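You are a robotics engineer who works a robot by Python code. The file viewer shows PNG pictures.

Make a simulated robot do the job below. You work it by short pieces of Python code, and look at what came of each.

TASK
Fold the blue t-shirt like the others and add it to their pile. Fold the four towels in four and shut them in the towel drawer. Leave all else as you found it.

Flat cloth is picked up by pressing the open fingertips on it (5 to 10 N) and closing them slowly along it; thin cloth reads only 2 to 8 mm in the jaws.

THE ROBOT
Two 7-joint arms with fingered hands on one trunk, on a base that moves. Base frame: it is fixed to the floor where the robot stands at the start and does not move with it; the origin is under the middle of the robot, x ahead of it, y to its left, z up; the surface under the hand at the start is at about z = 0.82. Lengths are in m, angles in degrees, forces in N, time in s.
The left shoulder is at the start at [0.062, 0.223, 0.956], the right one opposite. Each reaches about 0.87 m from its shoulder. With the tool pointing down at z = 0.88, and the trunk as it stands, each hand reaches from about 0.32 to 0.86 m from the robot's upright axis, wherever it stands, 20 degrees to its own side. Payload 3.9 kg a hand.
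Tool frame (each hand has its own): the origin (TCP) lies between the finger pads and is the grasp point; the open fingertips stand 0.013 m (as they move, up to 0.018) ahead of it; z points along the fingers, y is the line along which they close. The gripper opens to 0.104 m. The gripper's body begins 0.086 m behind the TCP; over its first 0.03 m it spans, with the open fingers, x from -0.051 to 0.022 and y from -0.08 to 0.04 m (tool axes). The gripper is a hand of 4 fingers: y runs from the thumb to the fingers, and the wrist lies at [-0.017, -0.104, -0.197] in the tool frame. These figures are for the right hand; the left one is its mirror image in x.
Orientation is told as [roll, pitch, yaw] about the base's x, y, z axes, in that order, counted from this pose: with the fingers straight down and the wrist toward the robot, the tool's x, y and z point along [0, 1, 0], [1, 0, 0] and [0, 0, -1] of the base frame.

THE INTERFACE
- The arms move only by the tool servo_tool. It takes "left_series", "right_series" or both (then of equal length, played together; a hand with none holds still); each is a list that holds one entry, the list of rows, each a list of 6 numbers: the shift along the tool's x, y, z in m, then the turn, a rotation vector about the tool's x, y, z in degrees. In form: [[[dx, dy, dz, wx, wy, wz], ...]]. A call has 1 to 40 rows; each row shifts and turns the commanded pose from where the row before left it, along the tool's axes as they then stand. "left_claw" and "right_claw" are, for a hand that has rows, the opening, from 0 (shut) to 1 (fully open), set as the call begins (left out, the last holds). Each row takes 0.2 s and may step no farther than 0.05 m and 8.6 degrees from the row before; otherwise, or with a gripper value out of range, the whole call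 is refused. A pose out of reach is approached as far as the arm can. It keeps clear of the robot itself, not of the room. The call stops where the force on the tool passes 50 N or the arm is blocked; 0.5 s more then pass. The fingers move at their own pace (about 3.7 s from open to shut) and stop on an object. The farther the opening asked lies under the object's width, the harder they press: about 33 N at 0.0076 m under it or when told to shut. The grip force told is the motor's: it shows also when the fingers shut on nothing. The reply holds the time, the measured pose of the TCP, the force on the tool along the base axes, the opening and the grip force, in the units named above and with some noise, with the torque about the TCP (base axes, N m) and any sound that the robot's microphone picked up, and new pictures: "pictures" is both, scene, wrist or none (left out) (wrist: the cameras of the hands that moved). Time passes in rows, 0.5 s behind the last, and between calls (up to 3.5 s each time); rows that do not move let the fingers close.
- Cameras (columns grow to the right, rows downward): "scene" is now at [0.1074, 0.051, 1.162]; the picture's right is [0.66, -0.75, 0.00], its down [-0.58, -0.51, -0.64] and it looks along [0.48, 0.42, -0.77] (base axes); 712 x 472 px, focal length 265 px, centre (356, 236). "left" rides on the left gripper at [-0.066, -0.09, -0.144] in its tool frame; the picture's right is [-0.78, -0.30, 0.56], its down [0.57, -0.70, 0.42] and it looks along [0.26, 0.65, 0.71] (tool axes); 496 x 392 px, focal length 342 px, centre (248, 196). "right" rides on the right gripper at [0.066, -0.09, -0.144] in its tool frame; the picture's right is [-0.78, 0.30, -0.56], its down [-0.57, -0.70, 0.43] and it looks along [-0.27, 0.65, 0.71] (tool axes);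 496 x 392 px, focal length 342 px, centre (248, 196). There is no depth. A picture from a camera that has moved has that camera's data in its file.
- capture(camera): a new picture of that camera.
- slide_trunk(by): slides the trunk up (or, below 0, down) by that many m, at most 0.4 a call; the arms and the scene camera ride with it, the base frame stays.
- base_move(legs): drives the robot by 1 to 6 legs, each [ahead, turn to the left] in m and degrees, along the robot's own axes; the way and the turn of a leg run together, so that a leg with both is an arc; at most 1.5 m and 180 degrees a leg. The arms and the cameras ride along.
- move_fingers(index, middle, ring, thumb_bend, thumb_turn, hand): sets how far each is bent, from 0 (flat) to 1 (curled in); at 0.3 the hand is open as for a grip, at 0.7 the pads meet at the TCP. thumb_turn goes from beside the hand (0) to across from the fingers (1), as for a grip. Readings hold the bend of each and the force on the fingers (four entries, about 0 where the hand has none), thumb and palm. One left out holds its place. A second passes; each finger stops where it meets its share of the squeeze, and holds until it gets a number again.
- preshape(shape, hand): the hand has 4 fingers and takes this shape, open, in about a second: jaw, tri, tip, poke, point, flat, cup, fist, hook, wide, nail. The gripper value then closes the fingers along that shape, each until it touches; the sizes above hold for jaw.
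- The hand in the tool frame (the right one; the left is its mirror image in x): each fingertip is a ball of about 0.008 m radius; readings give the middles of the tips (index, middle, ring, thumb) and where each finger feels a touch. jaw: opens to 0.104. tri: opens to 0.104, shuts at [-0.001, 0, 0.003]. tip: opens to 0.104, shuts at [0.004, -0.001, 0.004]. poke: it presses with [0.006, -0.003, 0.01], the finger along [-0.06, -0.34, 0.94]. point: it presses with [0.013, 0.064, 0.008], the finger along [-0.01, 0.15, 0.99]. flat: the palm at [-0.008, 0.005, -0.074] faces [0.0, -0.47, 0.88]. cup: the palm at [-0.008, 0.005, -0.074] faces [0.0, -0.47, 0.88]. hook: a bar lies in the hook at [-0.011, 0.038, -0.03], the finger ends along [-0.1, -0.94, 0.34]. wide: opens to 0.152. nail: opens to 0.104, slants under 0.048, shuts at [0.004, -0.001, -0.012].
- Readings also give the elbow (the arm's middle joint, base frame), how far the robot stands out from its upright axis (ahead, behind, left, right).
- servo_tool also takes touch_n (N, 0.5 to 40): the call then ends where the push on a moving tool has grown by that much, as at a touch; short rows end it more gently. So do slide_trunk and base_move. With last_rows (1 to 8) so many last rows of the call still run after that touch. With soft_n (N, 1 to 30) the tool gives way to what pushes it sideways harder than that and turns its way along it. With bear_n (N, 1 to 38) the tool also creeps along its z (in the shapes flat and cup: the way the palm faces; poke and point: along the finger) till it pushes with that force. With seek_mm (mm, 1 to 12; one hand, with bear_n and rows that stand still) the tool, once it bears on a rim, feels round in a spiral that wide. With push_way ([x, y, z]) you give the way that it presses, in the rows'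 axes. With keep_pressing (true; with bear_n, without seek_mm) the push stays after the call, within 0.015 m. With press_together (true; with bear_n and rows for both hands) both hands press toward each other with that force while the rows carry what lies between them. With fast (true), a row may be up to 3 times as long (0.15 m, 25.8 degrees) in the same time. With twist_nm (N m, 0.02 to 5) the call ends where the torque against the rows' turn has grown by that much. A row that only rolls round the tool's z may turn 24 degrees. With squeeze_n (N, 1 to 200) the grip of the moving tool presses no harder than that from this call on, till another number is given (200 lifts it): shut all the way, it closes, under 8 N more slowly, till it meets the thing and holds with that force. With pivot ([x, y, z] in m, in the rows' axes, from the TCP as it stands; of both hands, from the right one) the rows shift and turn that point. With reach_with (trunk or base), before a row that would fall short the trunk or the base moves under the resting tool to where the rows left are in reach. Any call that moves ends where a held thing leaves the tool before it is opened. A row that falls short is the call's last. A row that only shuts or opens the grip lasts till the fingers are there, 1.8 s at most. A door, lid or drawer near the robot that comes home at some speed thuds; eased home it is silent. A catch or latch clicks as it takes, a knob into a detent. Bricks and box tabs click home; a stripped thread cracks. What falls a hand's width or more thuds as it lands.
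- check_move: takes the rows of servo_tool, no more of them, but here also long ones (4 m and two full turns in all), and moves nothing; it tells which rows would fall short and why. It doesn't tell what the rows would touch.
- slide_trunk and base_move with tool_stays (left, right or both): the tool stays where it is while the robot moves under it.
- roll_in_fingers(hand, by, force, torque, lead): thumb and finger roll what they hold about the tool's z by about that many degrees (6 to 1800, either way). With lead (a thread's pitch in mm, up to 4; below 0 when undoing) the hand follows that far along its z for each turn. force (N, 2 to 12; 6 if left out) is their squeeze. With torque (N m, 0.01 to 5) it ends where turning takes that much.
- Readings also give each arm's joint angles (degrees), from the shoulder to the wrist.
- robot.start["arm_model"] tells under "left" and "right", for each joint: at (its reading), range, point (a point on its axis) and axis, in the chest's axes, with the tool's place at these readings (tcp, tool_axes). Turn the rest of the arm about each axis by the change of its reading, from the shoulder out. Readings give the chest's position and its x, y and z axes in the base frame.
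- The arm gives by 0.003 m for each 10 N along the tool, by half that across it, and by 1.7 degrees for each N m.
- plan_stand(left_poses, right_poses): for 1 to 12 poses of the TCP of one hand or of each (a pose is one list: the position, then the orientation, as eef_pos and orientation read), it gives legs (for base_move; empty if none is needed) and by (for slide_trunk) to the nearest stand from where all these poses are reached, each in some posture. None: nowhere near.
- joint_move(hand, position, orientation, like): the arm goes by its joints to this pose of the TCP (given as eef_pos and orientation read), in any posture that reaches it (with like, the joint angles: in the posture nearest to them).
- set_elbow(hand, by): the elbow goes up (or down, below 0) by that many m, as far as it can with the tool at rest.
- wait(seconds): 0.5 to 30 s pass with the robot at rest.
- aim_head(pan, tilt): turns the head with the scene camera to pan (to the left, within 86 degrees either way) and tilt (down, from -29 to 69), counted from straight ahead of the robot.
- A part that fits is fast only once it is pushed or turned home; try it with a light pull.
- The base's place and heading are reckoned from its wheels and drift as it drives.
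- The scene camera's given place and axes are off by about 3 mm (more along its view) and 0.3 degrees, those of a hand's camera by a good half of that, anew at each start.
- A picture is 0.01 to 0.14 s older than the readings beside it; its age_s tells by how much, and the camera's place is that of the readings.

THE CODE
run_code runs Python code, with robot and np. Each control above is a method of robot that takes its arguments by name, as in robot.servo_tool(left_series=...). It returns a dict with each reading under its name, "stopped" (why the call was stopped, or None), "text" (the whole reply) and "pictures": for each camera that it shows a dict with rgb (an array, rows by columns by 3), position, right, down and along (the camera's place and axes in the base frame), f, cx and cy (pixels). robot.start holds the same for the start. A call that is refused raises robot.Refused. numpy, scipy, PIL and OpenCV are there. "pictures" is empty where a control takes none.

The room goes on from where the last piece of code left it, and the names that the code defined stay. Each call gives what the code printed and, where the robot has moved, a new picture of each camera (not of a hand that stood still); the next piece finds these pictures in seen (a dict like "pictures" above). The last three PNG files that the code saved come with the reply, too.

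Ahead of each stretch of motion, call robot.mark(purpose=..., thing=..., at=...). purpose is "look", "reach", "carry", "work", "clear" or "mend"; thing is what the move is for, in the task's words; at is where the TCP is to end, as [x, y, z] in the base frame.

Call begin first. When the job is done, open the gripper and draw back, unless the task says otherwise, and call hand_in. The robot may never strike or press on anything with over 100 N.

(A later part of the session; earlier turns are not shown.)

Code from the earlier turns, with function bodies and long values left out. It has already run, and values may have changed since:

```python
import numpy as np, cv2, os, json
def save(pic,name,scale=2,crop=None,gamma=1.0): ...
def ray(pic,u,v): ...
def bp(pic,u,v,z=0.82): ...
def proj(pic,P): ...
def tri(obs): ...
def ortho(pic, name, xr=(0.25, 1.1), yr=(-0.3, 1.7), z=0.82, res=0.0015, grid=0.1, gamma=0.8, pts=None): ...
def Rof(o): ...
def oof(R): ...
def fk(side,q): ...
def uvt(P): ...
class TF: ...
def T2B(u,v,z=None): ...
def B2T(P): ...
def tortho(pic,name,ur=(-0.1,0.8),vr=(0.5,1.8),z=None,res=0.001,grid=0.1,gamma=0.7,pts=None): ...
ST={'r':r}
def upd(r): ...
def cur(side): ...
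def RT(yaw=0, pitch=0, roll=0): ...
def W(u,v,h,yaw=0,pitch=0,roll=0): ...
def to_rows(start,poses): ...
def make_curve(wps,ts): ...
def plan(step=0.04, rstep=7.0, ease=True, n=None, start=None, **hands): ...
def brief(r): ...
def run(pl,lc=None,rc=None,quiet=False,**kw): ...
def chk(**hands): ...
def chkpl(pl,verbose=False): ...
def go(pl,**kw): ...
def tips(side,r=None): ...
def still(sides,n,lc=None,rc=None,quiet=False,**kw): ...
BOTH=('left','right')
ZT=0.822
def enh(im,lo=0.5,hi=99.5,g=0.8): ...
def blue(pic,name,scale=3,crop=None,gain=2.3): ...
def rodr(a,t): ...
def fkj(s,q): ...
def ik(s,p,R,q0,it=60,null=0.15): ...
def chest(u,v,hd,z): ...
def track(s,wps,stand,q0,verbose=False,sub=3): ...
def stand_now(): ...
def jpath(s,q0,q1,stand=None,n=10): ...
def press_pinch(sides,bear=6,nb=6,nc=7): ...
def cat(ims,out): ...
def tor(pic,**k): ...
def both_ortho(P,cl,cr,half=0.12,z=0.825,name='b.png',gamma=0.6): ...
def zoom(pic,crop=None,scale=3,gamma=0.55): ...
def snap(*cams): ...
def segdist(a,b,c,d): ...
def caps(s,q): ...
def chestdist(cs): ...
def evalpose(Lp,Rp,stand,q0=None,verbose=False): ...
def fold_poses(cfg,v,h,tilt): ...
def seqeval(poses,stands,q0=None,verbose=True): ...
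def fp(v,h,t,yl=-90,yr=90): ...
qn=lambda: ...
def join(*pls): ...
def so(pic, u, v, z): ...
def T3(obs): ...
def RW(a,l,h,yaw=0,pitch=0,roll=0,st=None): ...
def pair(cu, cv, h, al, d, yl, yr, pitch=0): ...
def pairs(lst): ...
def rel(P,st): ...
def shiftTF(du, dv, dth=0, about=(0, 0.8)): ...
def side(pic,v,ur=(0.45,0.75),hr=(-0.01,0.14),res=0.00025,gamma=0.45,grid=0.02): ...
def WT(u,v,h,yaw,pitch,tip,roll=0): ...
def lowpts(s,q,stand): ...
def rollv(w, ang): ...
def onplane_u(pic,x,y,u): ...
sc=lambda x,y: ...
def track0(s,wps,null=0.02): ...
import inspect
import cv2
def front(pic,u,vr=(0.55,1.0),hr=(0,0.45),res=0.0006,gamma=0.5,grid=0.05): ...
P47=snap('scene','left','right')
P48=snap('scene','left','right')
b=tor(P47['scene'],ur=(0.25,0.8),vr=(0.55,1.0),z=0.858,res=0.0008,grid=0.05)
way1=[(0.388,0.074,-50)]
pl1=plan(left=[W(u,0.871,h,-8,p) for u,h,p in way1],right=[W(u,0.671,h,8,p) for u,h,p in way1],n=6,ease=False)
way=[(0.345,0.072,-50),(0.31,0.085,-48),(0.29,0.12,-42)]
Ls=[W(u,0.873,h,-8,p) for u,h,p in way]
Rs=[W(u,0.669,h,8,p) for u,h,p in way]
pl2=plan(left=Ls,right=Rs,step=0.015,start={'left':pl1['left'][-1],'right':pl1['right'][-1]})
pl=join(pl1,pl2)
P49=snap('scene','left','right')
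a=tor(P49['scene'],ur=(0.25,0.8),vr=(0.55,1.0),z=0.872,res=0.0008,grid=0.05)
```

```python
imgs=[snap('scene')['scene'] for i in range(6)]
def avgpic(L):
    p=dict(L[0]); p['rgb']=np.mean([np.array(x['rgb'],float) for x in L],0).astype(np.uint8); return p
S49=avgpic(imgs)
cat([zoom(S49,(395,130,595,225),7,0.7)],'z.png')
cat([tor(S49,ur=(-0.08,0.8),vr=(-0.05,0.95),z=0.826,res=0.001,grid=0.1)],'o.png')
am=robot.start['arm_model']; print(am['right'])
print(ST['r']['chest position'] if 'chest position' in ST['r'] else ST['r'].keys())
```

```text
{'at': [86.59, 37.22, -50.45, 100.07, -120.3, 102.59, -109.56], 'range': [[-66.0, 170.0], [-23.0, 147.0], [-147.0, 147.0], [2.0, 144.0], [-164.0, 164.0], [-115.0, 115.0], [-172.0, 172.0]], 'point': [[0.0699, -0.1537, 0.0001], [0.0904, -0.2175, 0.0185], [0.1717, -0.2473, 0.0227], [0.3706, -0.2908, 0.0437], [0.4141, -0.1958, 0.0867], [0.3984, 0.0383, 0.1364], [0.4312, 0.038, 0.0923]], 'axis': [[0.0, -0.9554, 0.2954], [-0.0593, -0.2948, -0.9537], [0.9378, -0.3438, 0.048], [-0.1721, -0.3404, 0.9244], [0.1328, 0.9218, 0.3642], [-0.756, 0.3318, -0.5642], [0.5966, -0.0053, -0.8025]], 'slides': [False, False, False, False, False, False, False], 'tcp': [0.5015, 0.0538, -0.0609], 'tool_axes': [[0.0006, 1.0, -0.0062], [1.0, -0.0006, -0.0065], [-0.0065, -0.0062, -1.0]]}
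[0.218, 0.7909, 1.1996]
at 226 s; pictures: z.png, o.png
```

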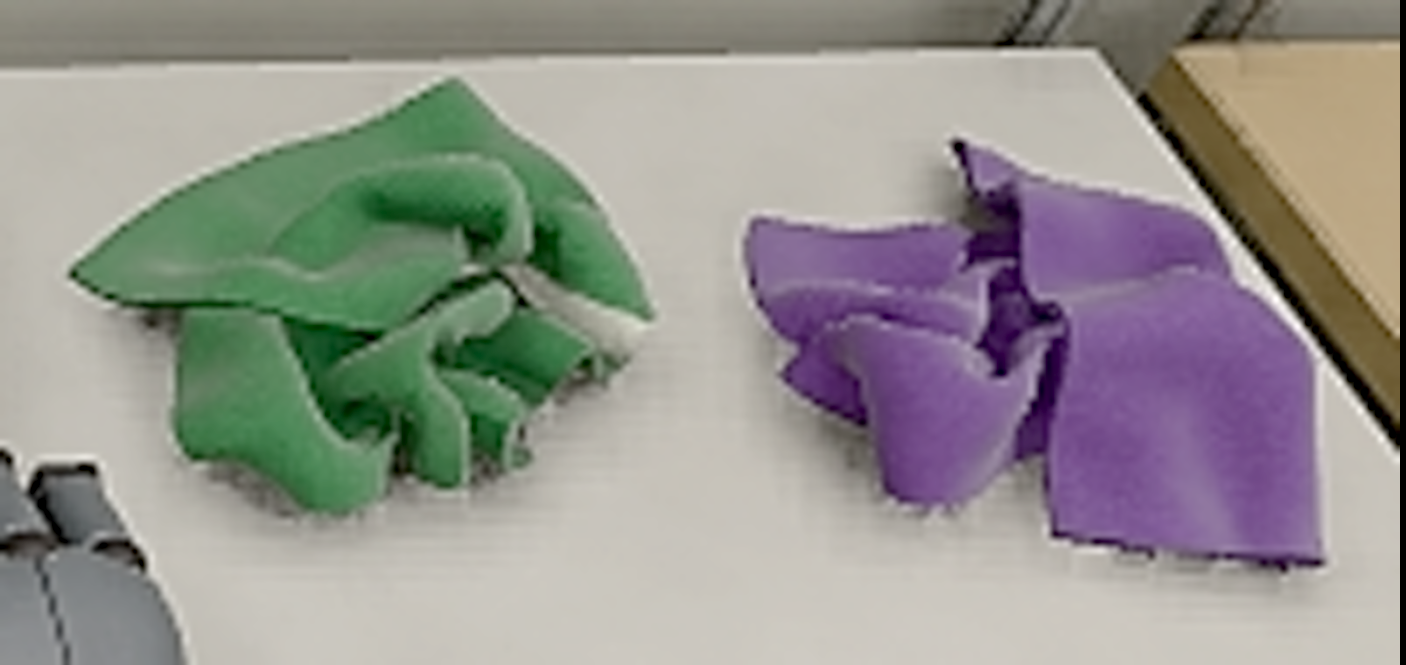

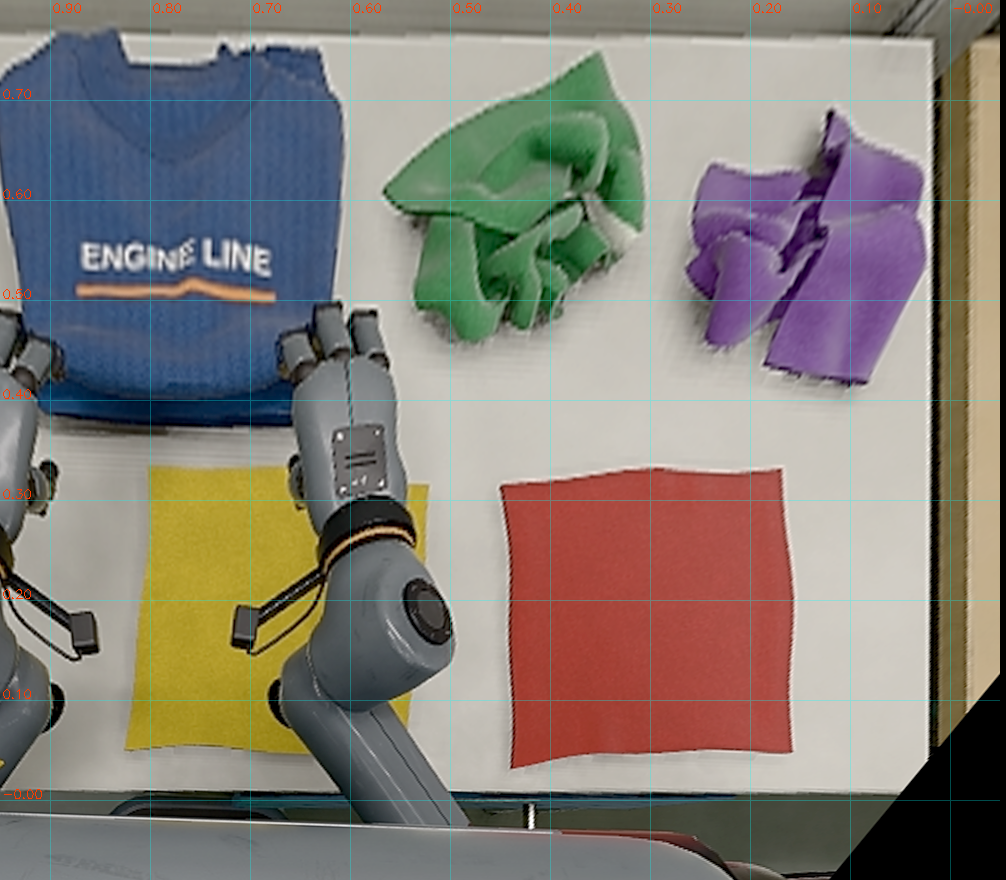

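```python
def orth(pic,ur,vr,z,res):
    us=np.arange(ur[1],ur[0],-res); vs=np.arange(vr[1],vr[0],-res)
    V,U=np.meshgrid(vs,us)
    o=np.array(T2B(0,0,0)); eu=np.array(T2B(1,0,0))-o; ev=np.array(T2B(0,1,0))-o
    P=o+U[...,None]*eu+V[...,None]*ev; P[...,2]=z
    d=P-np.array(pic['position'])
    zz=d@np.array(pic['along']); x=(d@np.array(pic['right']))/zz*pic['f']+pic['cx']; y=(d@np.array(pic['down']))/zz*pic['f']+pic['cy']
    x[zz<0]=-5
    im=cv2.remap(np.array(pic['rgb']),x.astype(np.float32),y.astype(np.float32),cv2.INTER_LINEAR)
    return im,U,V
def cmask(im,col):
    f=im.astype(float)+1; s=f.sum(2); r,g,b=f[...,0]/s,f[...,1]/s,f[...,2]/s
    if col=='yellow': m=(b<0.215)&(g>0.36)&(r>0.4)
    if col=='red': m=(r>0.47)&(g<0.29)
    if col=='green': m=(g>0.41)&(r<0.32)
    if col=='purple': m=(b>0.39)&(g<0.27)&(r>0.27)
    m=m&(s>40)
    m=cv2.morphologyEx(m.astype(np.uint8),cv2.MORPH_OPEN,np.ones((3,3),np.uint8))
    n,lab,st,_=cv2.connectedComponentsWithStats(m)
    if n<2: return m>0
    k=1+np.argmax(st[1:,4]); return lab==k
def meas(pic,col,ur,vr,z=0.824,res=0.001,verbose=True):
    im,U,V=orth(pic,ur,vr,z,res); m=cmask(im,col)
    pts=np.c_[U[m],V[m]]; c=pts.mean(0)
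    rect=cv2.minAreaRect((pts*1000).astype(np.float32)); ang=(rect[2]+45)%90-45
    a=np.radians(ang); e1=np.array([np.cos(a),np.sin(a)]); e2=np.array([-np.sin(a),np.cos(a)])
    q=np.c_[(pts-c)@e1,(pts-c)@e2]
    cs=[pts[np.argmax(q@np.array(d))] for d in [(1,1),(1,-1),(-1,-1),(-1,1)]]
    if verbose:
        print(col,'centroid',c.round(4),'area',round(m.sum()*res*res,4),'rect ang',round(ang,1),'ext',np.ptp(q,axis=0).round(3),'corners FL,FR,NR,NL',np.round(cs,3).tolist())
    return dict(c=c,ang=ang,cs=np.array(cs),pts=pts,q=q,m=m,im=im)
Y=meas(P47['scene'],'yellow',(-0.02,0.4),(0.45,0.9))
Rd=meas(S49,'red',(-0.02,0.4),(0.1,0.5))
for M in (Y,Rd):
    pts=M['pts']
    for dv in (-0.13,-0.095,-0.05,0,0.05,0.095,0.13):
        s=pts[abs(pts[:,1]-M['c'][1]-dv)<0.002]
        print(dv,round(s[:,0].min(),3),round(s[:,0].max(),3),round((s[:,0].min()+s[:,0].max())/2,4))
for st in [(-0.43,0.49,0,1.2),(-0.40,0.49,0,1.25),(-0.36,0.49,0,1.3)]:
    print(st)
    for vc in (0.675,0.305):
        ps=[(W(u,vc+0.097,h,0,p),W(u,vc-0.097,h,0,p)) for u,h,p in [(0.18,0.01,0),(0.2,0.15,-10),(0.055,0.02,-35)]]
        seqeval(ps,[st]*3)
```

```text
yellow centroid [0.1892 0.6715] area 0.0793 rect ang -4.8 ext [0.297 0.288] corners FL,FR,NR,NL [[0.336, 0.802], [0.317, 0.523], [0.035, 0.546], [0.053, 0.826]]
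red centroid [0.1881 0.3006] area 0.0789 rect ang 2.3 ext [0.295 0.289] corners FL,FR,NR,NL [[0.316, 0.449], [0.333, 0.169], [0.05, 0.158], [0.034, 0.438]]
-0.13 0.082 0.319 0.2005
-0.095 0.037 0.32 0.1785
-0.05 0.046 0.328 0.187
0 0.049 0.337 0.193
0.05 0.054 0.335 0.1945
0.095 0.057 0.335 0.196
0.13 0.053 0.337 0.195
-0.13 0.049 0.333 0.191
-0.095 0.052 0.329 0.1905
-0.05 0.052 0.33 0.191
0 0.049 0.334 0.1915
0.05 0.049 0.328 0.1885
0.095 0.043 0.322 0.1825
0.13 0.035 0.32 0.1775
(-0.43, 0.49, 0, 1.2)
(-0.43, 0.49, 0, 1.2) err 0.000 mg 34 chest 0.037 arms 0.022 {'left': [27, 62, -47, 103, 33, -53, 53], 'right': [50, 11, -64, 77, 14, -75, 74]}
(-0.43, 0.49, 0, 1.2) err 0.000 mg 29 chest 0.048 arms 0.022 {'left': [30, 71, -38, 115, 36, -57, 56], 'right': [58, 16, -60, 90, 13, -85, 73]}
(-0.43, 0.49, 0, 1.2) err 0.000 mg 28 chest 0.022 arms 0.022 {'left': [-26, 48, -20, 116, -53, -25, 94], 'right': [17, 12, -71, 94, -52, -75, 88]}
(-0.43, 0.49, 0, 1.2) err 0.000 mg 34 chest 0.037 arms 0.022 {'left': [50, 11, -64, 78, 14, -75, 74], 'right': [27, 62, -47, 103, 33, -53, 53]}
(-0.43, 0.49, 0, 1.2) err 0.000 mg 29 chest 0.048 arms 0.022 {'left': [58, 16, -60, 90, 13, -85, 73], 'right': [30, 71, -38, 115, 36, -57, 56]}
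(-0.43, 0.49, 0, 1.2) err 0.000 mg 28 chest 0.022 arms 0.022 {'left': [17, 12, -71, 94, -52, -75, 88], 'right': [-26, 48, -20, 116, -53, -25, 94]}
(-0.4, 0.49, 0, 1.25)
(-0.4, 0.49, 0, 1.25) err 0.000 mg 33 chest 0.031 arms 0.022 {'left': [21, 61, -48, 103, 25, -48, 57], 'right': [43, 10, -67, 77, 8, -73, 76]}
(-0.4, 0.49, 0, 1.25) err 0.000 mg 26 chest 0.043 arms 0.022 {'left': [22, 71, -39, 118, 28, -53, 61], 'right': [50, 15, -62, 92, 6, -85, 75]}
(-0.4, 0.49, 0, 1.25) err 0.000 mg 34 chest 0.010 arms 0.022 {'left': [-32, 33, -12, 108, -79, -11, 107], 'right': [13, 12, -74, 89, -59, -73, 95]}
(-0.4, 0.49, 0, 1.25) err 0.000 mg 33 chest 0.031 arms 0.022 {'left': [43, 10, -67, 77, 8, -73, 76], 'right': [21, 61, -48, 103, 25, -48, 57]}
(-0.4, 0.49, 0, 1.25) err 0.000 mg 26 chest 0.043 arms 0.022 {'left': [50, 15, -62, 92, 6, -85, 75], 'right': [22, 71, -39, 118, 28, -53, 61]}
(-0.4, 0.49, 0, 1.25) err 0.000 mg 34 chest 0.010 arms 0.022 {'left': [13, 12, -74, 89, -59, -73, 95], 'right': [-32, 33, -13, 109, -79, -11, 107]}
(-0.36, 0.49, 0, 1.3)
(-0.36, 0.49, 0, 1.3) err 0.000 mg 32 chest 0.025 arms 0.022 {'left': [13, 59, -49, 102, 15, -44, 62], 'right': [36, 9, -70, 77, 0, -70, 80]}
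(-0.36, 0.49, 0, 1.3) err 0.000 mg 24 chest 0.036 arms 0.022 {'left': [11, 71, -39, 120, 17, -49, 66], 'right': [41, 14, -65, 94, -3, -84, 77]}
(-0.36, 0.49, 0, 1.3) err 0.000 mg 34 chest -0.022 arms 0.022 {'left': [-25, 58, -34, 103, -87, -35, 137], 'right': [7, 11, -76, 82, -67, -72, 102]}
(-0.36, 0.49, 0, 1.3) err 0.000 mg 33 chest 0.025 arms 0.022 {'left': [36, 10, -70, 77, 0, -70, 80], 'right': [13, 59, -49, 102, 15, -44, 62]}
(-0.36, 0.49, 0, 1.3) err 0.000 mg 24 chest 0.036 arms 0.022 {'left': [41, 14, -65, 94, -3, -84, 77], 'right': [12, 71, -39, 120, 17, -49, 66]}
(-0.36, 0.49, 0, 1.3) err 0.000 mg 34 chest -0.022 arms 0.022 {'left': [7, 11, -76, 82, -67, -71, 102], 'right': [-25, 57, -34, 103, -87, -35, 137]}
at 226 s; pictures: none, as the robot has not moved
```

```python
def simlegs(legs,st=None):
    u,v,h=(st or stand_now())[:3]
    for a,t in legs:
        n=50
        for i in range(n):
            h+=t/n/2; u+=a/n*np.cos(np.radians(h)); v+=a/n*np.sin(np.radians(h)); h+=t/n/2
    return round(u,3),round(v,3),round(h,1)
legs=[[-0.05,54],[-0.28,0],[-0.05,-52]]
print(simlegs(legs))
robot.mark(purpose='reach',thing='yellow towel',at=list(map(float,T2B(0.185,0.77,ZT+0.01))))
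r=upd(robot.base_move(legs=legs)) or ST['r']
brief(ST['r'])
S50=avgpic([snap('scene')['scene'] for i in range(5)])
cat([tor(S50,ur=(-0.15,0.8),vr=(-0.1,1.0),z=0.828,res=0.001,grid=0.1)],'o.png')
Y=meas(S50,'yellow',(-0.05,0.4),(0.45,0.95))
Rd=meas(S50,'red',(-0.05,0.4),(0.05,0.55))
```

```text
(np.float64(-0.433), np.float64(0.492), np.float64(-0.2))
t=233.3 stopped=None
 L uvh=[0.0179 0.6379 0.1193] rpy=[  0.2 -42.2  -2.9] F=[0.0, -0.2, -0.3] w=0.0513 g=0.1 ff=[0.0, 0.0, 0.0, 0.0, 0.0, 0.1] q=[-27  26 -32 134 -50 -32  58] elb=[-0.5   0.8   0.96]
 R uvh=[0.0377 0.4347 0.1197] rpy=[ -0.6 -41.9  13.9] F=[-0.4, -0.3, -0.1] w=0.0504 g=0.0 ff=[0.1, 0.0, 0.0, 0.0, 0.0, 0.1] q=[-19  22 -42 130 -52 -38  56] elb=[-0.42  0.16  0.93]
 base uv=[-0.432  0.476] hd=3.8 chest z=1.200
yellow centroid [0.1973 0.6562] area 0.0638 rect ang -3.6 ext [0.297 0.291] corners FL,FR,NR,NL [[0.329, 0.802], [0.311, 0.526], [0.027, 0.546], [0.044, 0.825]]
red centroid [0.2014 0.2666] area 0.0566 rect ang 0.8 ext [0.289 0.29 ] corners FL,FR,NR,NL [[0.312, 0.447], [0.327, 0.17], [0.043, 0.158], [0.04, 0.304]]
at 233 s; pictures: scene, right, left, o.png
```

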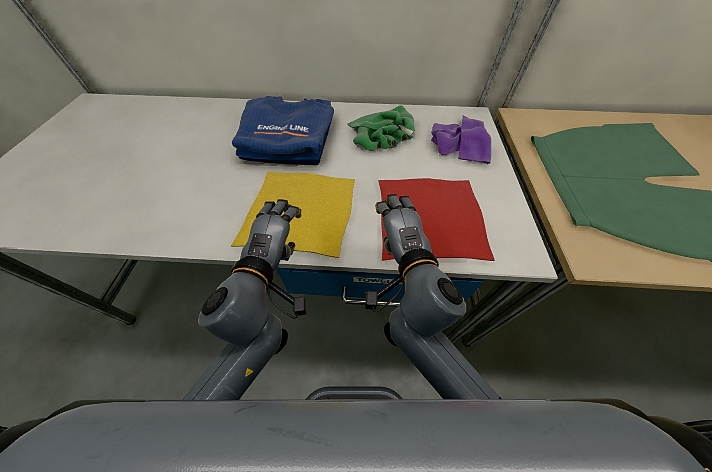

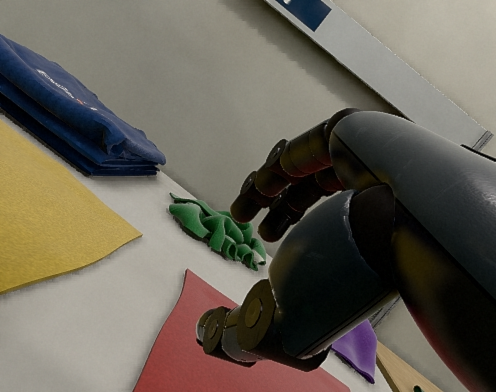

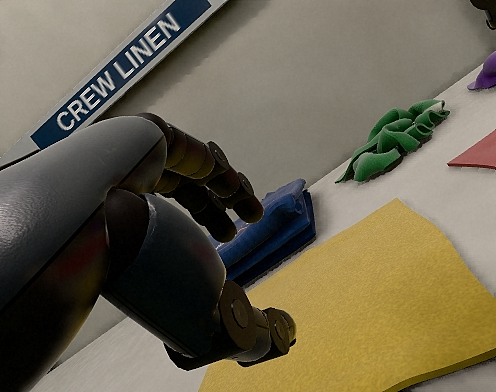

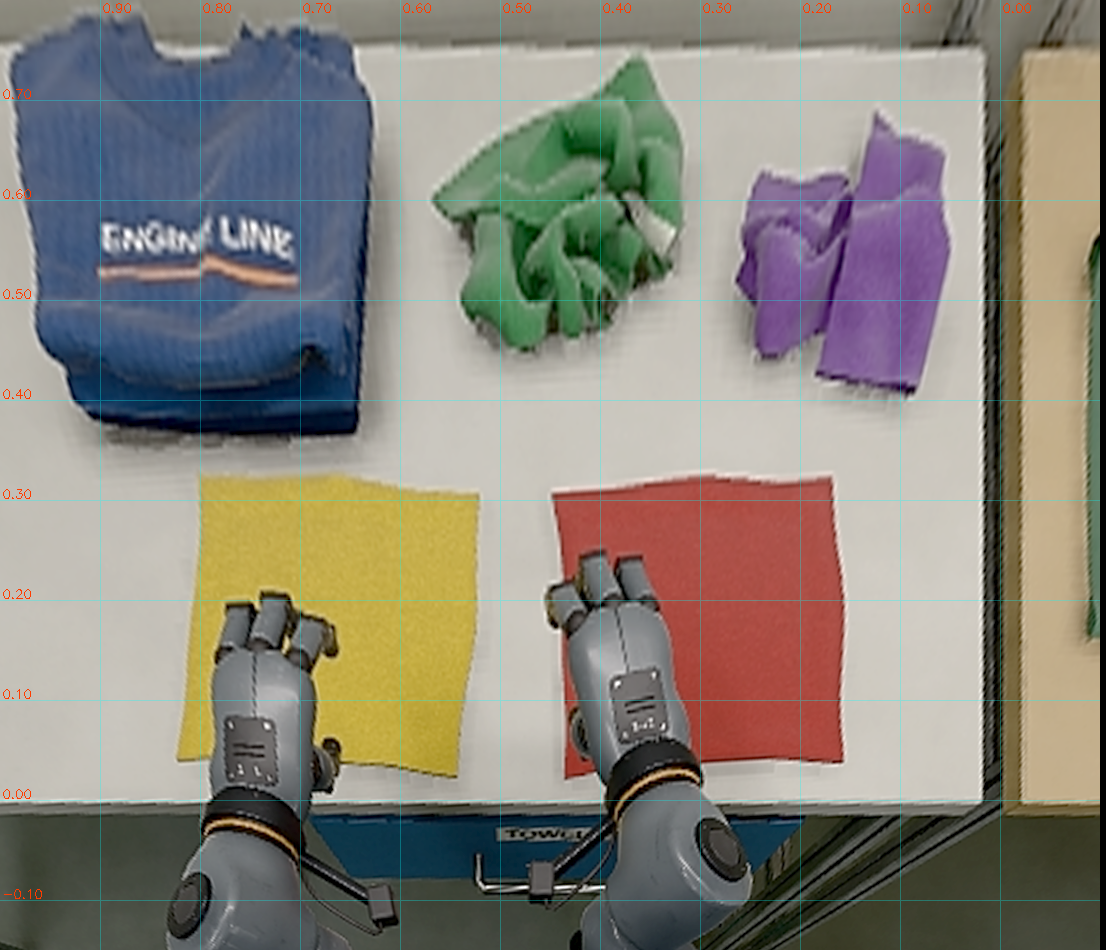

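```python
a=B2T([0.5,0.5,0.8]); shiftTF(0.007,0,0); b=B2T([0.5,0.5,0.8]); print(b-a)
if b[0]<a[0]: shiftTF(-0.014,0,0)
print(B2T([0.5,0.5,0.8])-a, stand_now())
P50=snap('left','right')
Y=meas(S50,'yellow',(-0.05,0.4),(0.45,0.95))
Rd=meas(S50,'red',(-0.05,0.4),(0.05,0.55))
kw=dict(ur=(-0.02,0.38),vr=(0.38,0.85),z=0.824,res=0.001,grid=0.05)
cat([tor(P50['left'],**kw),tor(P50['right'],**kw),tor(S50,**kw)],'o.png')
```

```text
[-0.007  0.     0.   ]
[7.00000000e-03 5.55111512e-17 0.00000000e+00] (np.float64(-0.42425948371732003), np.float64(0.4729472086821189), np.float64(3.8472428970857626), np.float64(1.1995))
yellow centroid [0.2043 0.6562] area 0.0638 rect ang -3.6 ext [0.297 0.291] corners FL,FR,NR,NL [[0.336, 0.802], [0.318, 0.526], [0.034, 0.546], [0.051, 0.825]]
red centroid [0.2084 0.2666] area 0.0566 rect ang 0.8 ext [0.289 0.29 ] corners FL,FR,NR,NL [[0.319, 0.447], [0.334, 0.17], [0.05, 0.158], [0.047, 0.304]]
at 233 s; pictures: o.png
```

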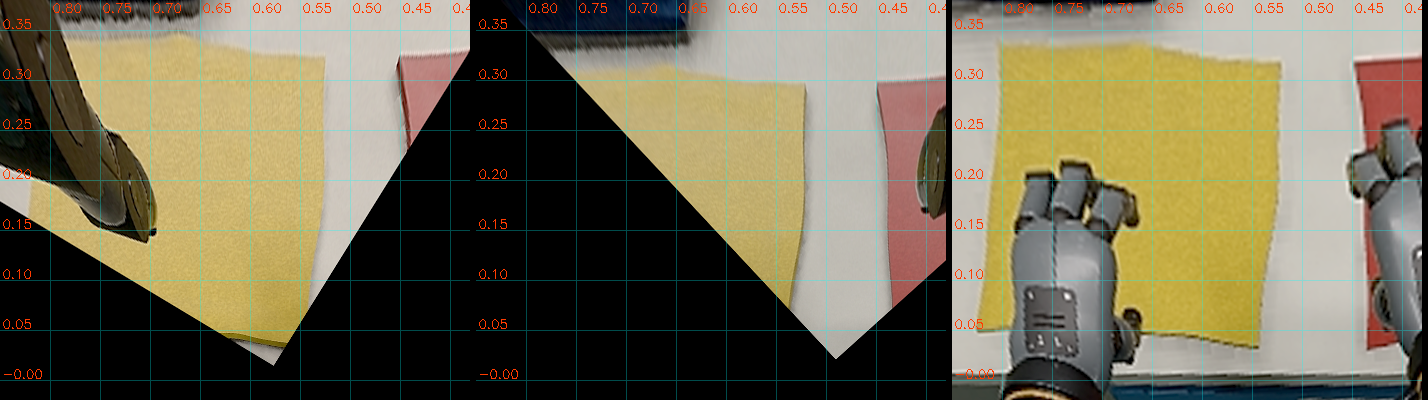

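```python
Ls=[W(0.13,0.735,0.10,-4.5,-15),W(0.190,0.769,0.04,-4.5,0)]
Rs=[W(0.125,0.535,0.10,0,-15),W(0.1735,0.575,0.04,-4.5,0)]
pl=plan(left=Ls,right=Rs,step=0.035)
print(len(pl['left']))
r=go(pl)
P51=snap('scene','left','right')
kw=dict(ur=(-0.02,0.38),vr=(0.48,0.88),z=0.824,res=0.0008,grid=0.05)
cat([tor(P51['left'],**kw),tor(P51['right'],**kw),tor(P51['scene'],**kw)],'o.png')
print(tips('left'),tips('right'))
```

```text
9
t=235.6 stopped=None
 L uvh=[0.1897 0.7693 0.0405] rpy=[-0.1  0.  -4.7] F=[0.0, 0.4, 0.0] w=0.0513 g=0.1 ff=[0.1, 0.1, 0.0, 0.0, 0.0, 0.1] q=[ 24  48 -30 100  35 -63  30] elb=[-0.25  0.9   1.03]
 R uvh=[0.1733 0.5755 0.0404] rpy=[ 0.  -0.1 -4.4] F=[-0.5, -0.6, 0.0] w=0.0504 g=0.1 ff=[0.0, 0.1, 0.0, 0.0, 0.0, 0.0] q=[ 42   7 -53  82   3 -86  70] elb=[-0.13  0.28  1.  ]
 base uv=[-0.425  0.476] hd=3.8 chest z=1.200
  | left joints allow a turn about the tool's z of: [110.0, -30.0]
  | right joints allow a turn about the tool's z of: [40.0, -130.0]
[[0.22116596 0.7565687  0.85801763]
 [0.22385801 0.77731886 0.85808116]
 [0.22513908 0.79799088 0.86254502]
 [0.15558052 0.77174051 0.85900053]] [[0.20743337 0.58310189 0.8582583 ]
 [0.20565975 0.56247701 0.86005795]
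 [0.20331909 0.54099269 0.86195672]
 [0.13935847 0.57815429 0.85994049]]
at 236 s; pictures: scene, right, left, o.png
```

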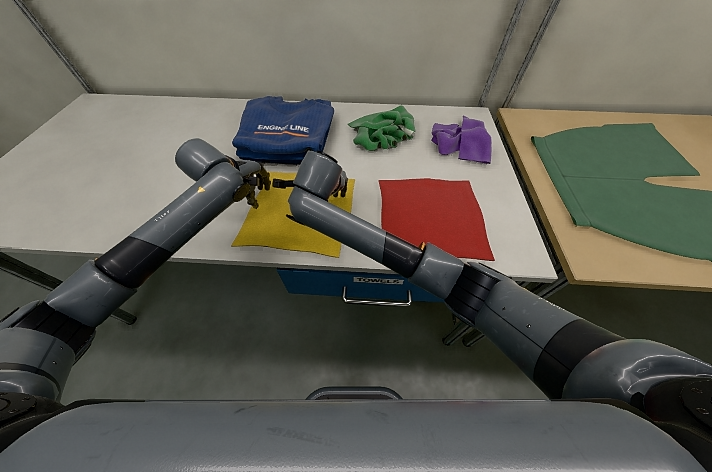

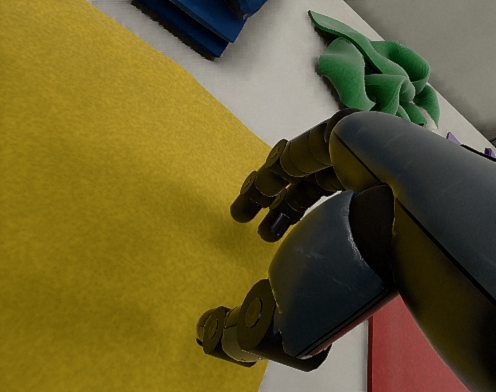

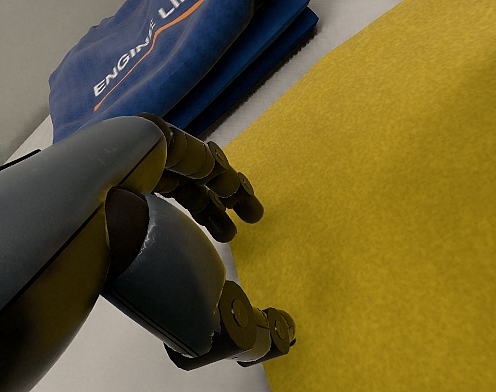

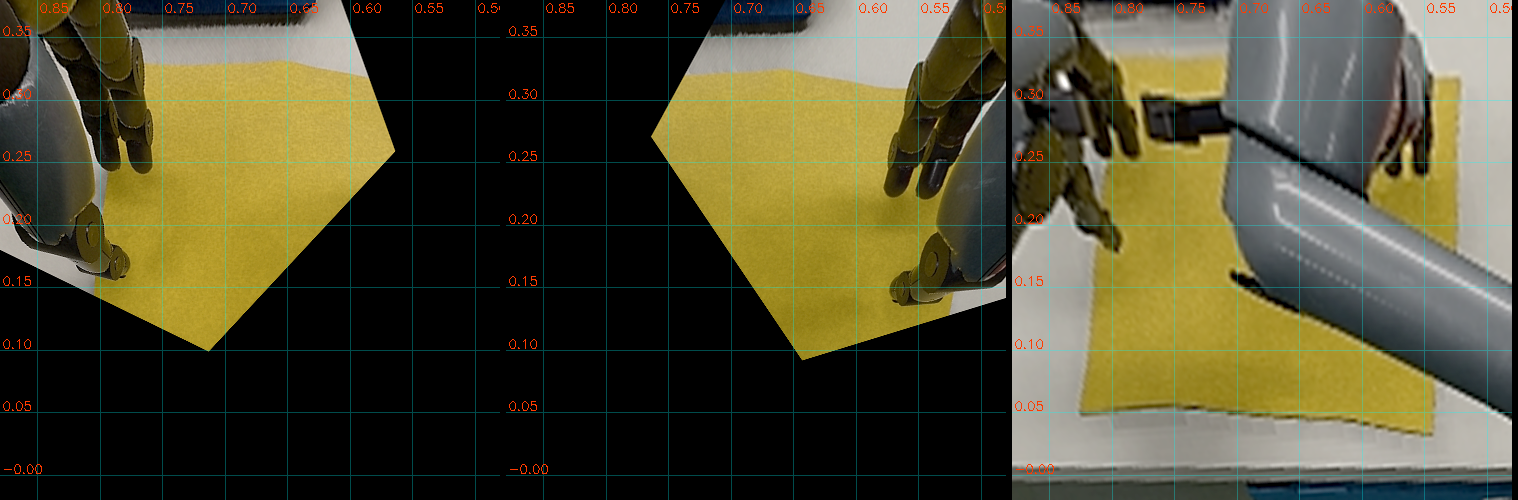

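```python
pl=plan(left=[W(0.189,0.768,0.017,-4.5,0)],right=[W(0.1715,0.574,0.017,-4.5,0)],step=0.01)
r=go(pl,quiet=True)
r=press_pinch(BOTH,bear=7)
print(tips('left'),tips('right'))
print(ST['r']['left_fingertips'],ST['r']['right_fingertips'])
P52=snap('scene','left','right')
cat([tor(P52['left'],**kw),tor(P52['right'],**kw),tor(P52['scene'],**kw)],'o.png')
```

```text
t=239.3 stopped=None
 L uvh=[0.1901 0.7672 0.0128] rpy=[ 0.1 -0.6 -4.7] F=[0.9, 1.2, 6.7] w=0.0498 g=0.1 ff=[0.0, 0.1, 0.1, 0.0, 0.0, 0.1] q=[ 23  46 -32  98  32 -59  30] elb=[-0.25  0.89  1.02]
 R uvh=[0.1711 0.5735 0.01  ] rpy=[ 0.1 -0.3 -4.4] F=[0.2, 0.0, 6.2] w=0.0492 g=0.1 ff=[0.0, 0.0, 0.1, 0.0, 0.0, 0.0] q=[ 42   9 -57  80   5 -82  74] elb=[-0.13  0.28  1.  ]
 base uv=[-0.425  0.476] hd=3.8 chest z=1.200
  | left joints allow a turn about the tool's z of: [110.0, -20.0]
  | right joints allow a turn about the tool's z of: [40.0, -120.0]
left [[0.2213 0.7549 0.8319]
 [0.2243 0.7753 0.8308]
 [0.2255 0.796  0.8353]
 [0.156  0.7697 0.8309]]
right [[0.2038 0.5815 0.8271]
 [0.2034 0.5602 0.8281]
 [0.2011 0.539  0.8316]
 [0.1384 0.5756 0.8292]]
t=243.9 stopped=None
 L uvh=[0.1892 0.7657 0.0133] rpy=[ 0.  -0.4 -4.6] F=[0.0, -0.4, 7.0] w=0.0000 g=33.0 ff=[0.0, 0.1, 0.1, 0.0, 0.0, 0.0] q=[ 23  46 -32  98  32 -59  30] elb=[-0.25  0.89  1.02]
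 R uvh=[0.1713 0.5735 0.009 ] rpy=[ 0.1 -0.2 -4.8] F=[-0.6, -1.1, 6.4] w=0.0000 g=33.2 ff=[0.1, 0.1, 0.0, 0.1, 0.0, 0.0] q=[ 42   8 -57  79   4 -82  74] elb=[-0.13  0.28  1.  ]
 base uv=[-0.425  0.476] hd=3.8 chest z=1.200
  | left joints allow a turn about the tool's z of: [110.0, -20.0]
  | right joints allow a turn about the tool's z of: [40.0, -120.0]
[[0.19216214 0.75833426 0.83022456]
 [0.19189146 0.77641279 0.83091267]
 [0.19168747 0.7943857  0.8352014 ]
 [0.17623251 0.76632392 0.83210932]] [[0.16958469 0.58124674 0.8289049 ]
 [0.17264622 0.56252962 0.82838885]
 [0.16956831 0.54491993 0.83075218]
 [0.16920073 0.5707365  0.8322883 ]]
[[-0.0071, 0.0035, 0.0051], [0.0109, 0.0018, 0.0044], [0.0288, 0.0002, 0.0001], [-0.0004, -0.013, 0.0031]] [[0.0076, -0.0024, 0.0021], [-0.0108, 0.0022, 0.0026], [-0.0286, 0.0006, 0.0002], [-0.0029, -0.0019, -0.0013]]
at 244 s; pictures: scene, right, left, o.png
```

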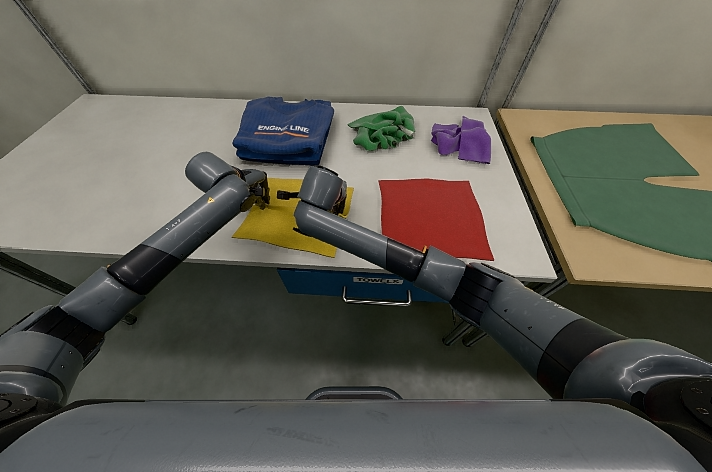

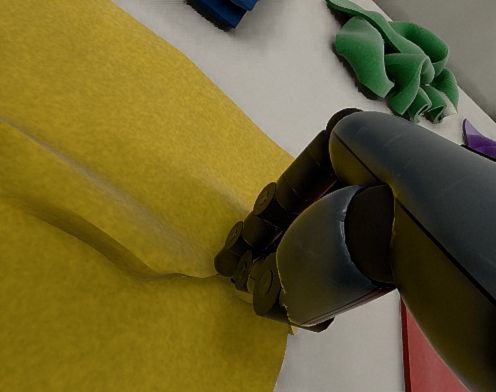

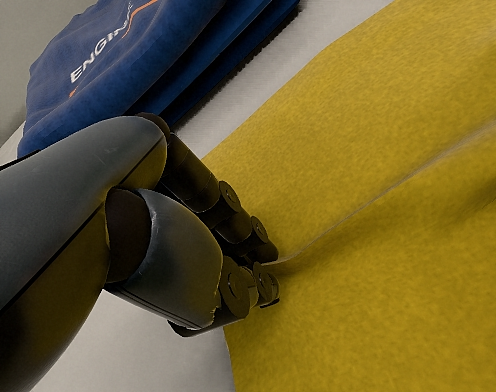

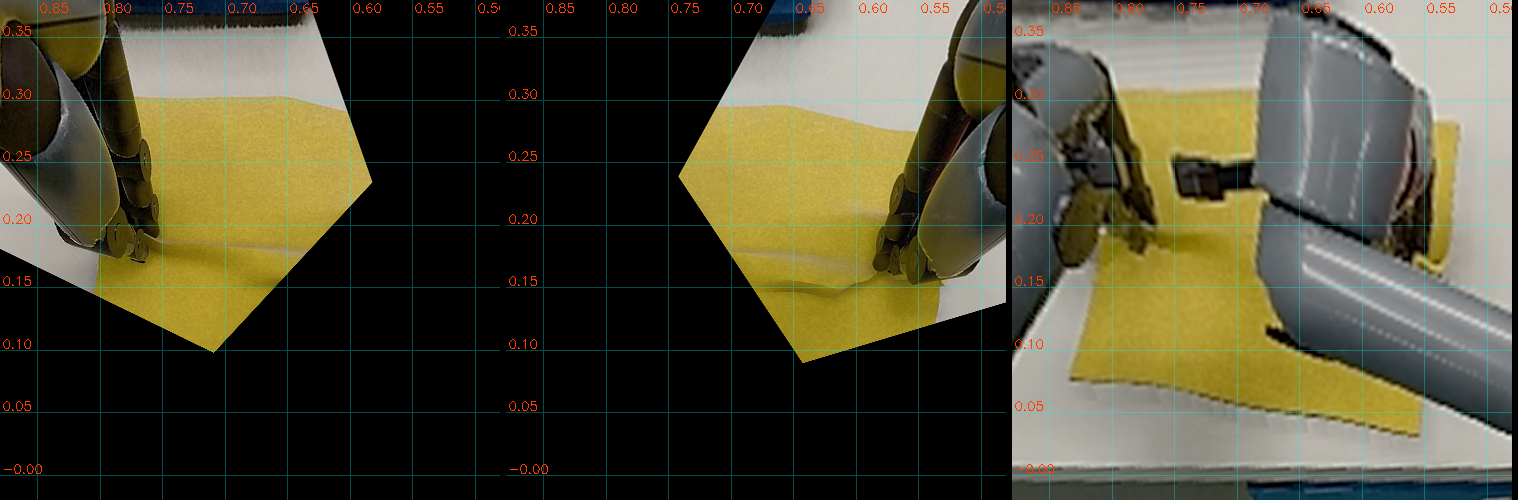

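```python
robot.mark(purpose='mend',thing='yellow towel',at=list(map(float,cur('right')[0])))
r=still(['right'],8,rc=0.5,bear_n=6)
print(tips('right'))
P53=snap('scene','left','right')
cat([tor(P53['left'],**kw),tor(P53['right'],**kw),tor(P53['scene'],**kw)],'o.png')
```

```text
t=246.9 stopped=None
 L uvh=[0.1893 0.7658 0.0133] rpy=[ 0.  -0.4 -4.7] F=[-0.3, -0.6, 7.3] w=0.0000 g=33.4 ff=[0.0, 0.1, 0.0, 0.0, 0.0, 0.1] q=[ 23  46 -32  98  33 -59  30] elb=[-0.25  0.89  1.02]
 R uvh=[0.1715 0.5735 0.0091] rpy=[ 0.2 -0.3 -4.8] F=[-0.4, 0.1, 6.3] w=0.0249 g=1.0 ff=[0.1, 0.1, 0.1, 0.0, 0.0, 0.0] q=[ 42   8 -57  79   4 -82  74] elb=[-0.13  0.28  1.  ]
 base uv=[-0.425  0.476] hd=3.8 chest z=1.200
  | right joints allow a turn about the tool's z of: [40.0, -120.0]
[[0.19232158 0.58057743 0.82703604]
 [0.19579333 0.55961538 0.82769135]
 [0.18692587 0.5411802  0.82948642]
 [0.15936305 0.57538031 0.82973876]]
at 247 s; pictures: scene, right, o.png
```

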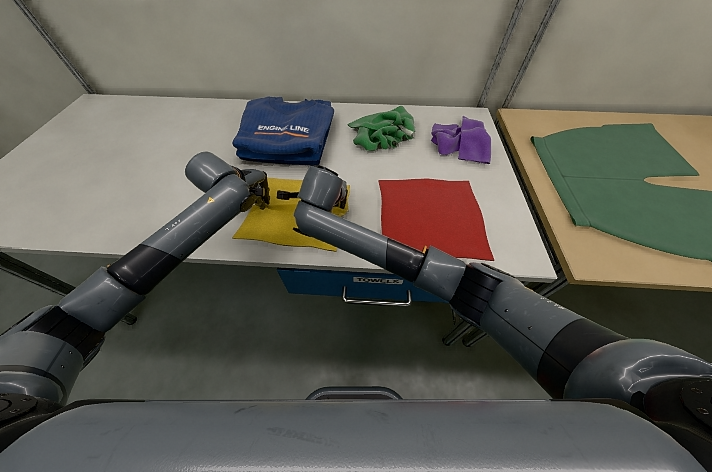

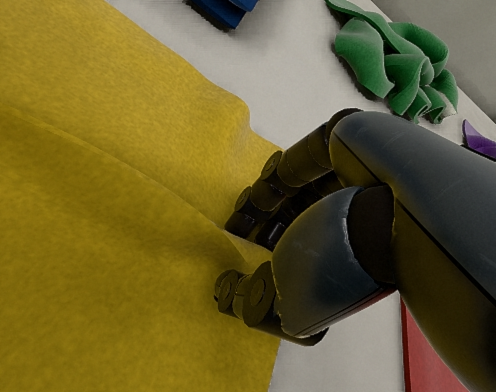

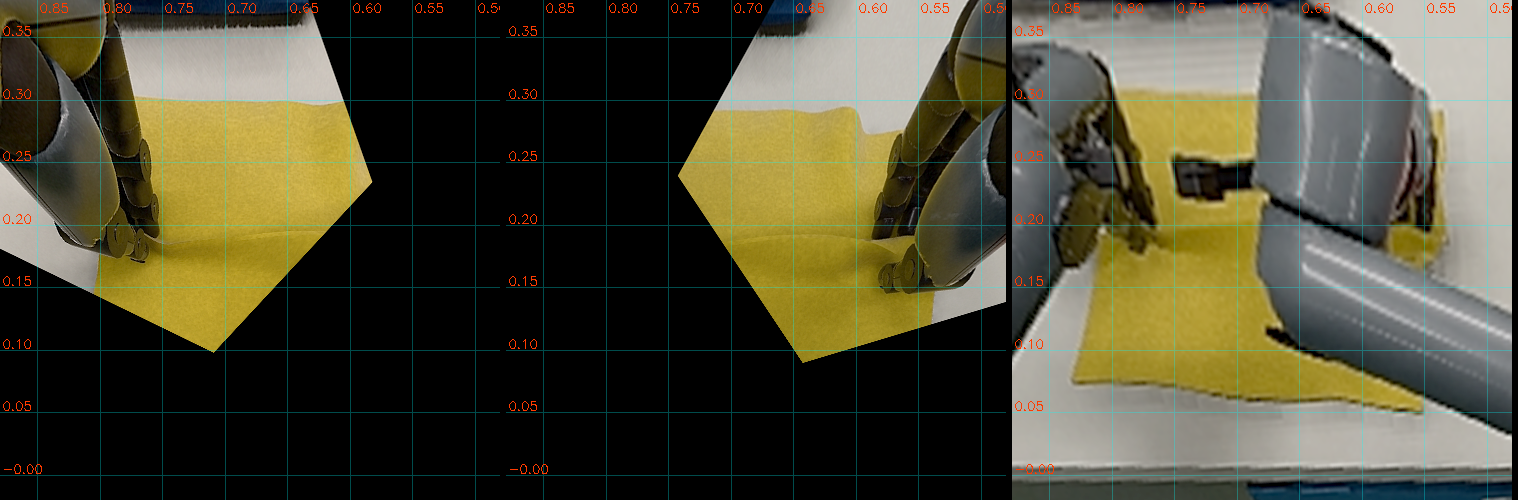

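```python
r=robot.capture(camera='right')
print({k:v for k,v in r.items() if k not in ('pictures','text')})
P54=snap('scene','left','right')
cat([zoom(P54['right'],(100,60,420,392),3,0.5)],'z.png')
cat([zoom(P54['scene'],(215,140,385,280),6,0.7)],'z2.png')
```

```text
{'stopped': None, 'taken': ''}
at 247 s; pictures: z.png, z2.png
```

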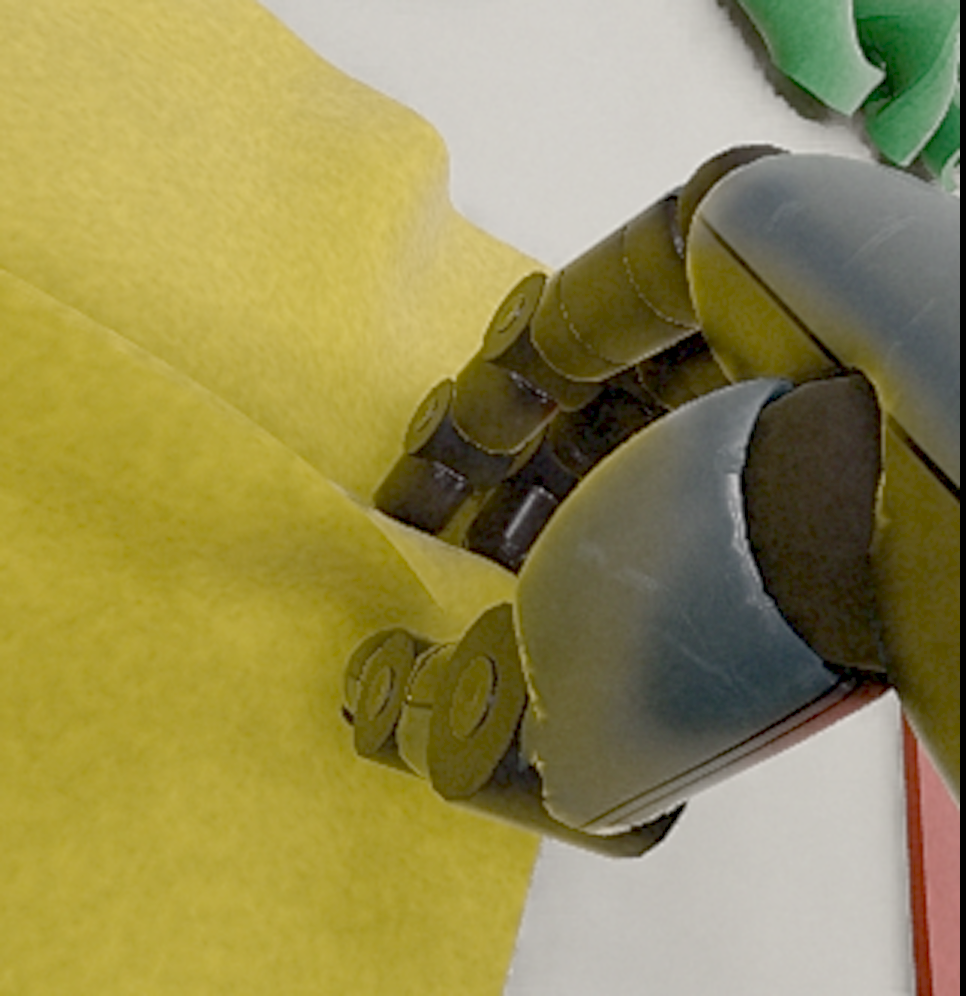

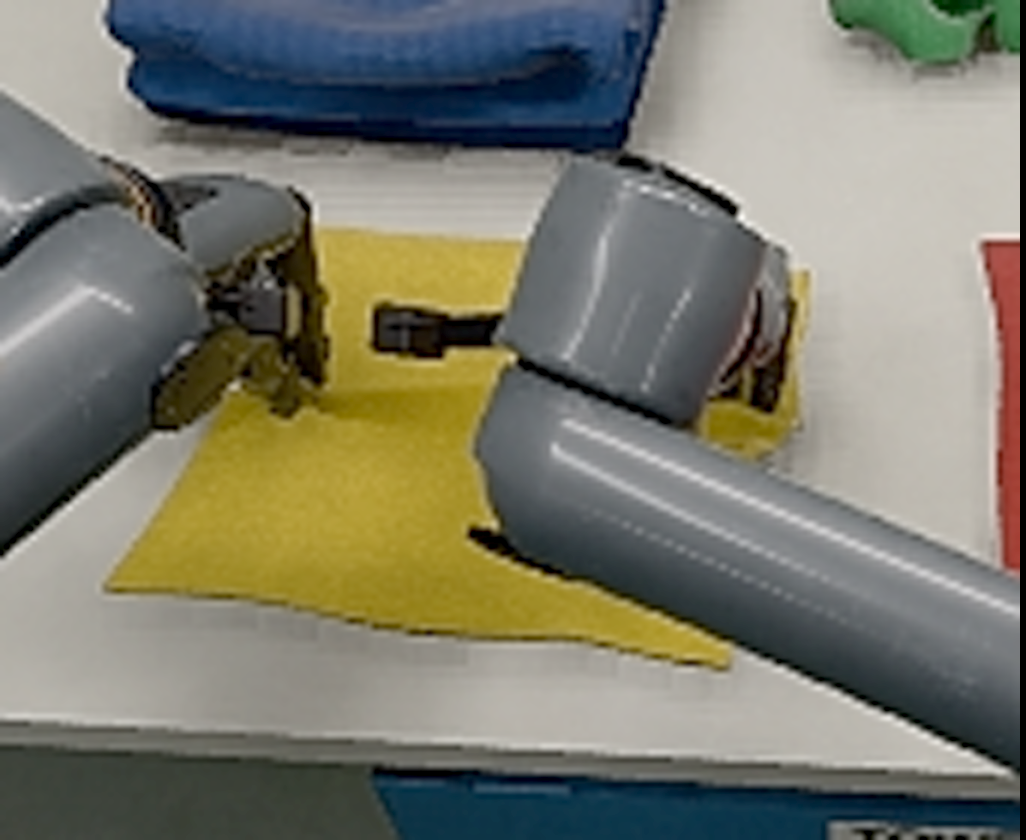

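```python
pl=plan(right=[W(0.171,0.574,0.019,-4.5,-3.2)],n=3,ease=False)
pl={k:list(v)+[v[-1]]*2 for k,v in pl.items()}
r=go(pl,rc=0.38)
print(tips('right'))
P55=snap('scene','right')
cat([zoom(P55['right'],(100,60,420,392),2.5,0.5)],'z.png')
cat([tor(P55['right'],**kw),tor(P55['scene'],**kw)],'o.png')
```

```text
t=248.8 stopped=None
 L uvh=[0.1895 0.7658 0.0133] rpy=[ 0.  -0.3 -4.6] F=[-1.0, -0.5, 7.6] w=0.0000 g=33.2 ff=[0.1, 0.0, 0.0, 0.0, 0.1, 0.1] q=[ 23  46 -32  98  33 -59  30] elb=[-0.25  0.89  1.02]
 R uvh=[0.1713 0.5743 0.0153] rpy=[-0.2 -2.9 -4.6] F=[-0.4, -0.4, 0.1] w=0.0399 g=0.0 ff=[0.0, 0.0, 0.0, 0.0, 0.0, 0.0] q=[ 42   9 -58  80   2 -82  75] elb=[-0.13  0.27  1.  ]
 base uv=[-0.425  0.476] hd=3.8 chest z=1.200
  | right joints allow a turn about the tool's z of: [40.0, -130.0]
[[0.19852709 0.58082126 0.83521476]
 [0.19820561 0.56128281 0.83464435]
 [0.19604108 0.5398981  0.83780014]
 [0.14284158 0.5764297  0.83305193]]
at 249 s; pictures: scene, right, z.png, o.png
```

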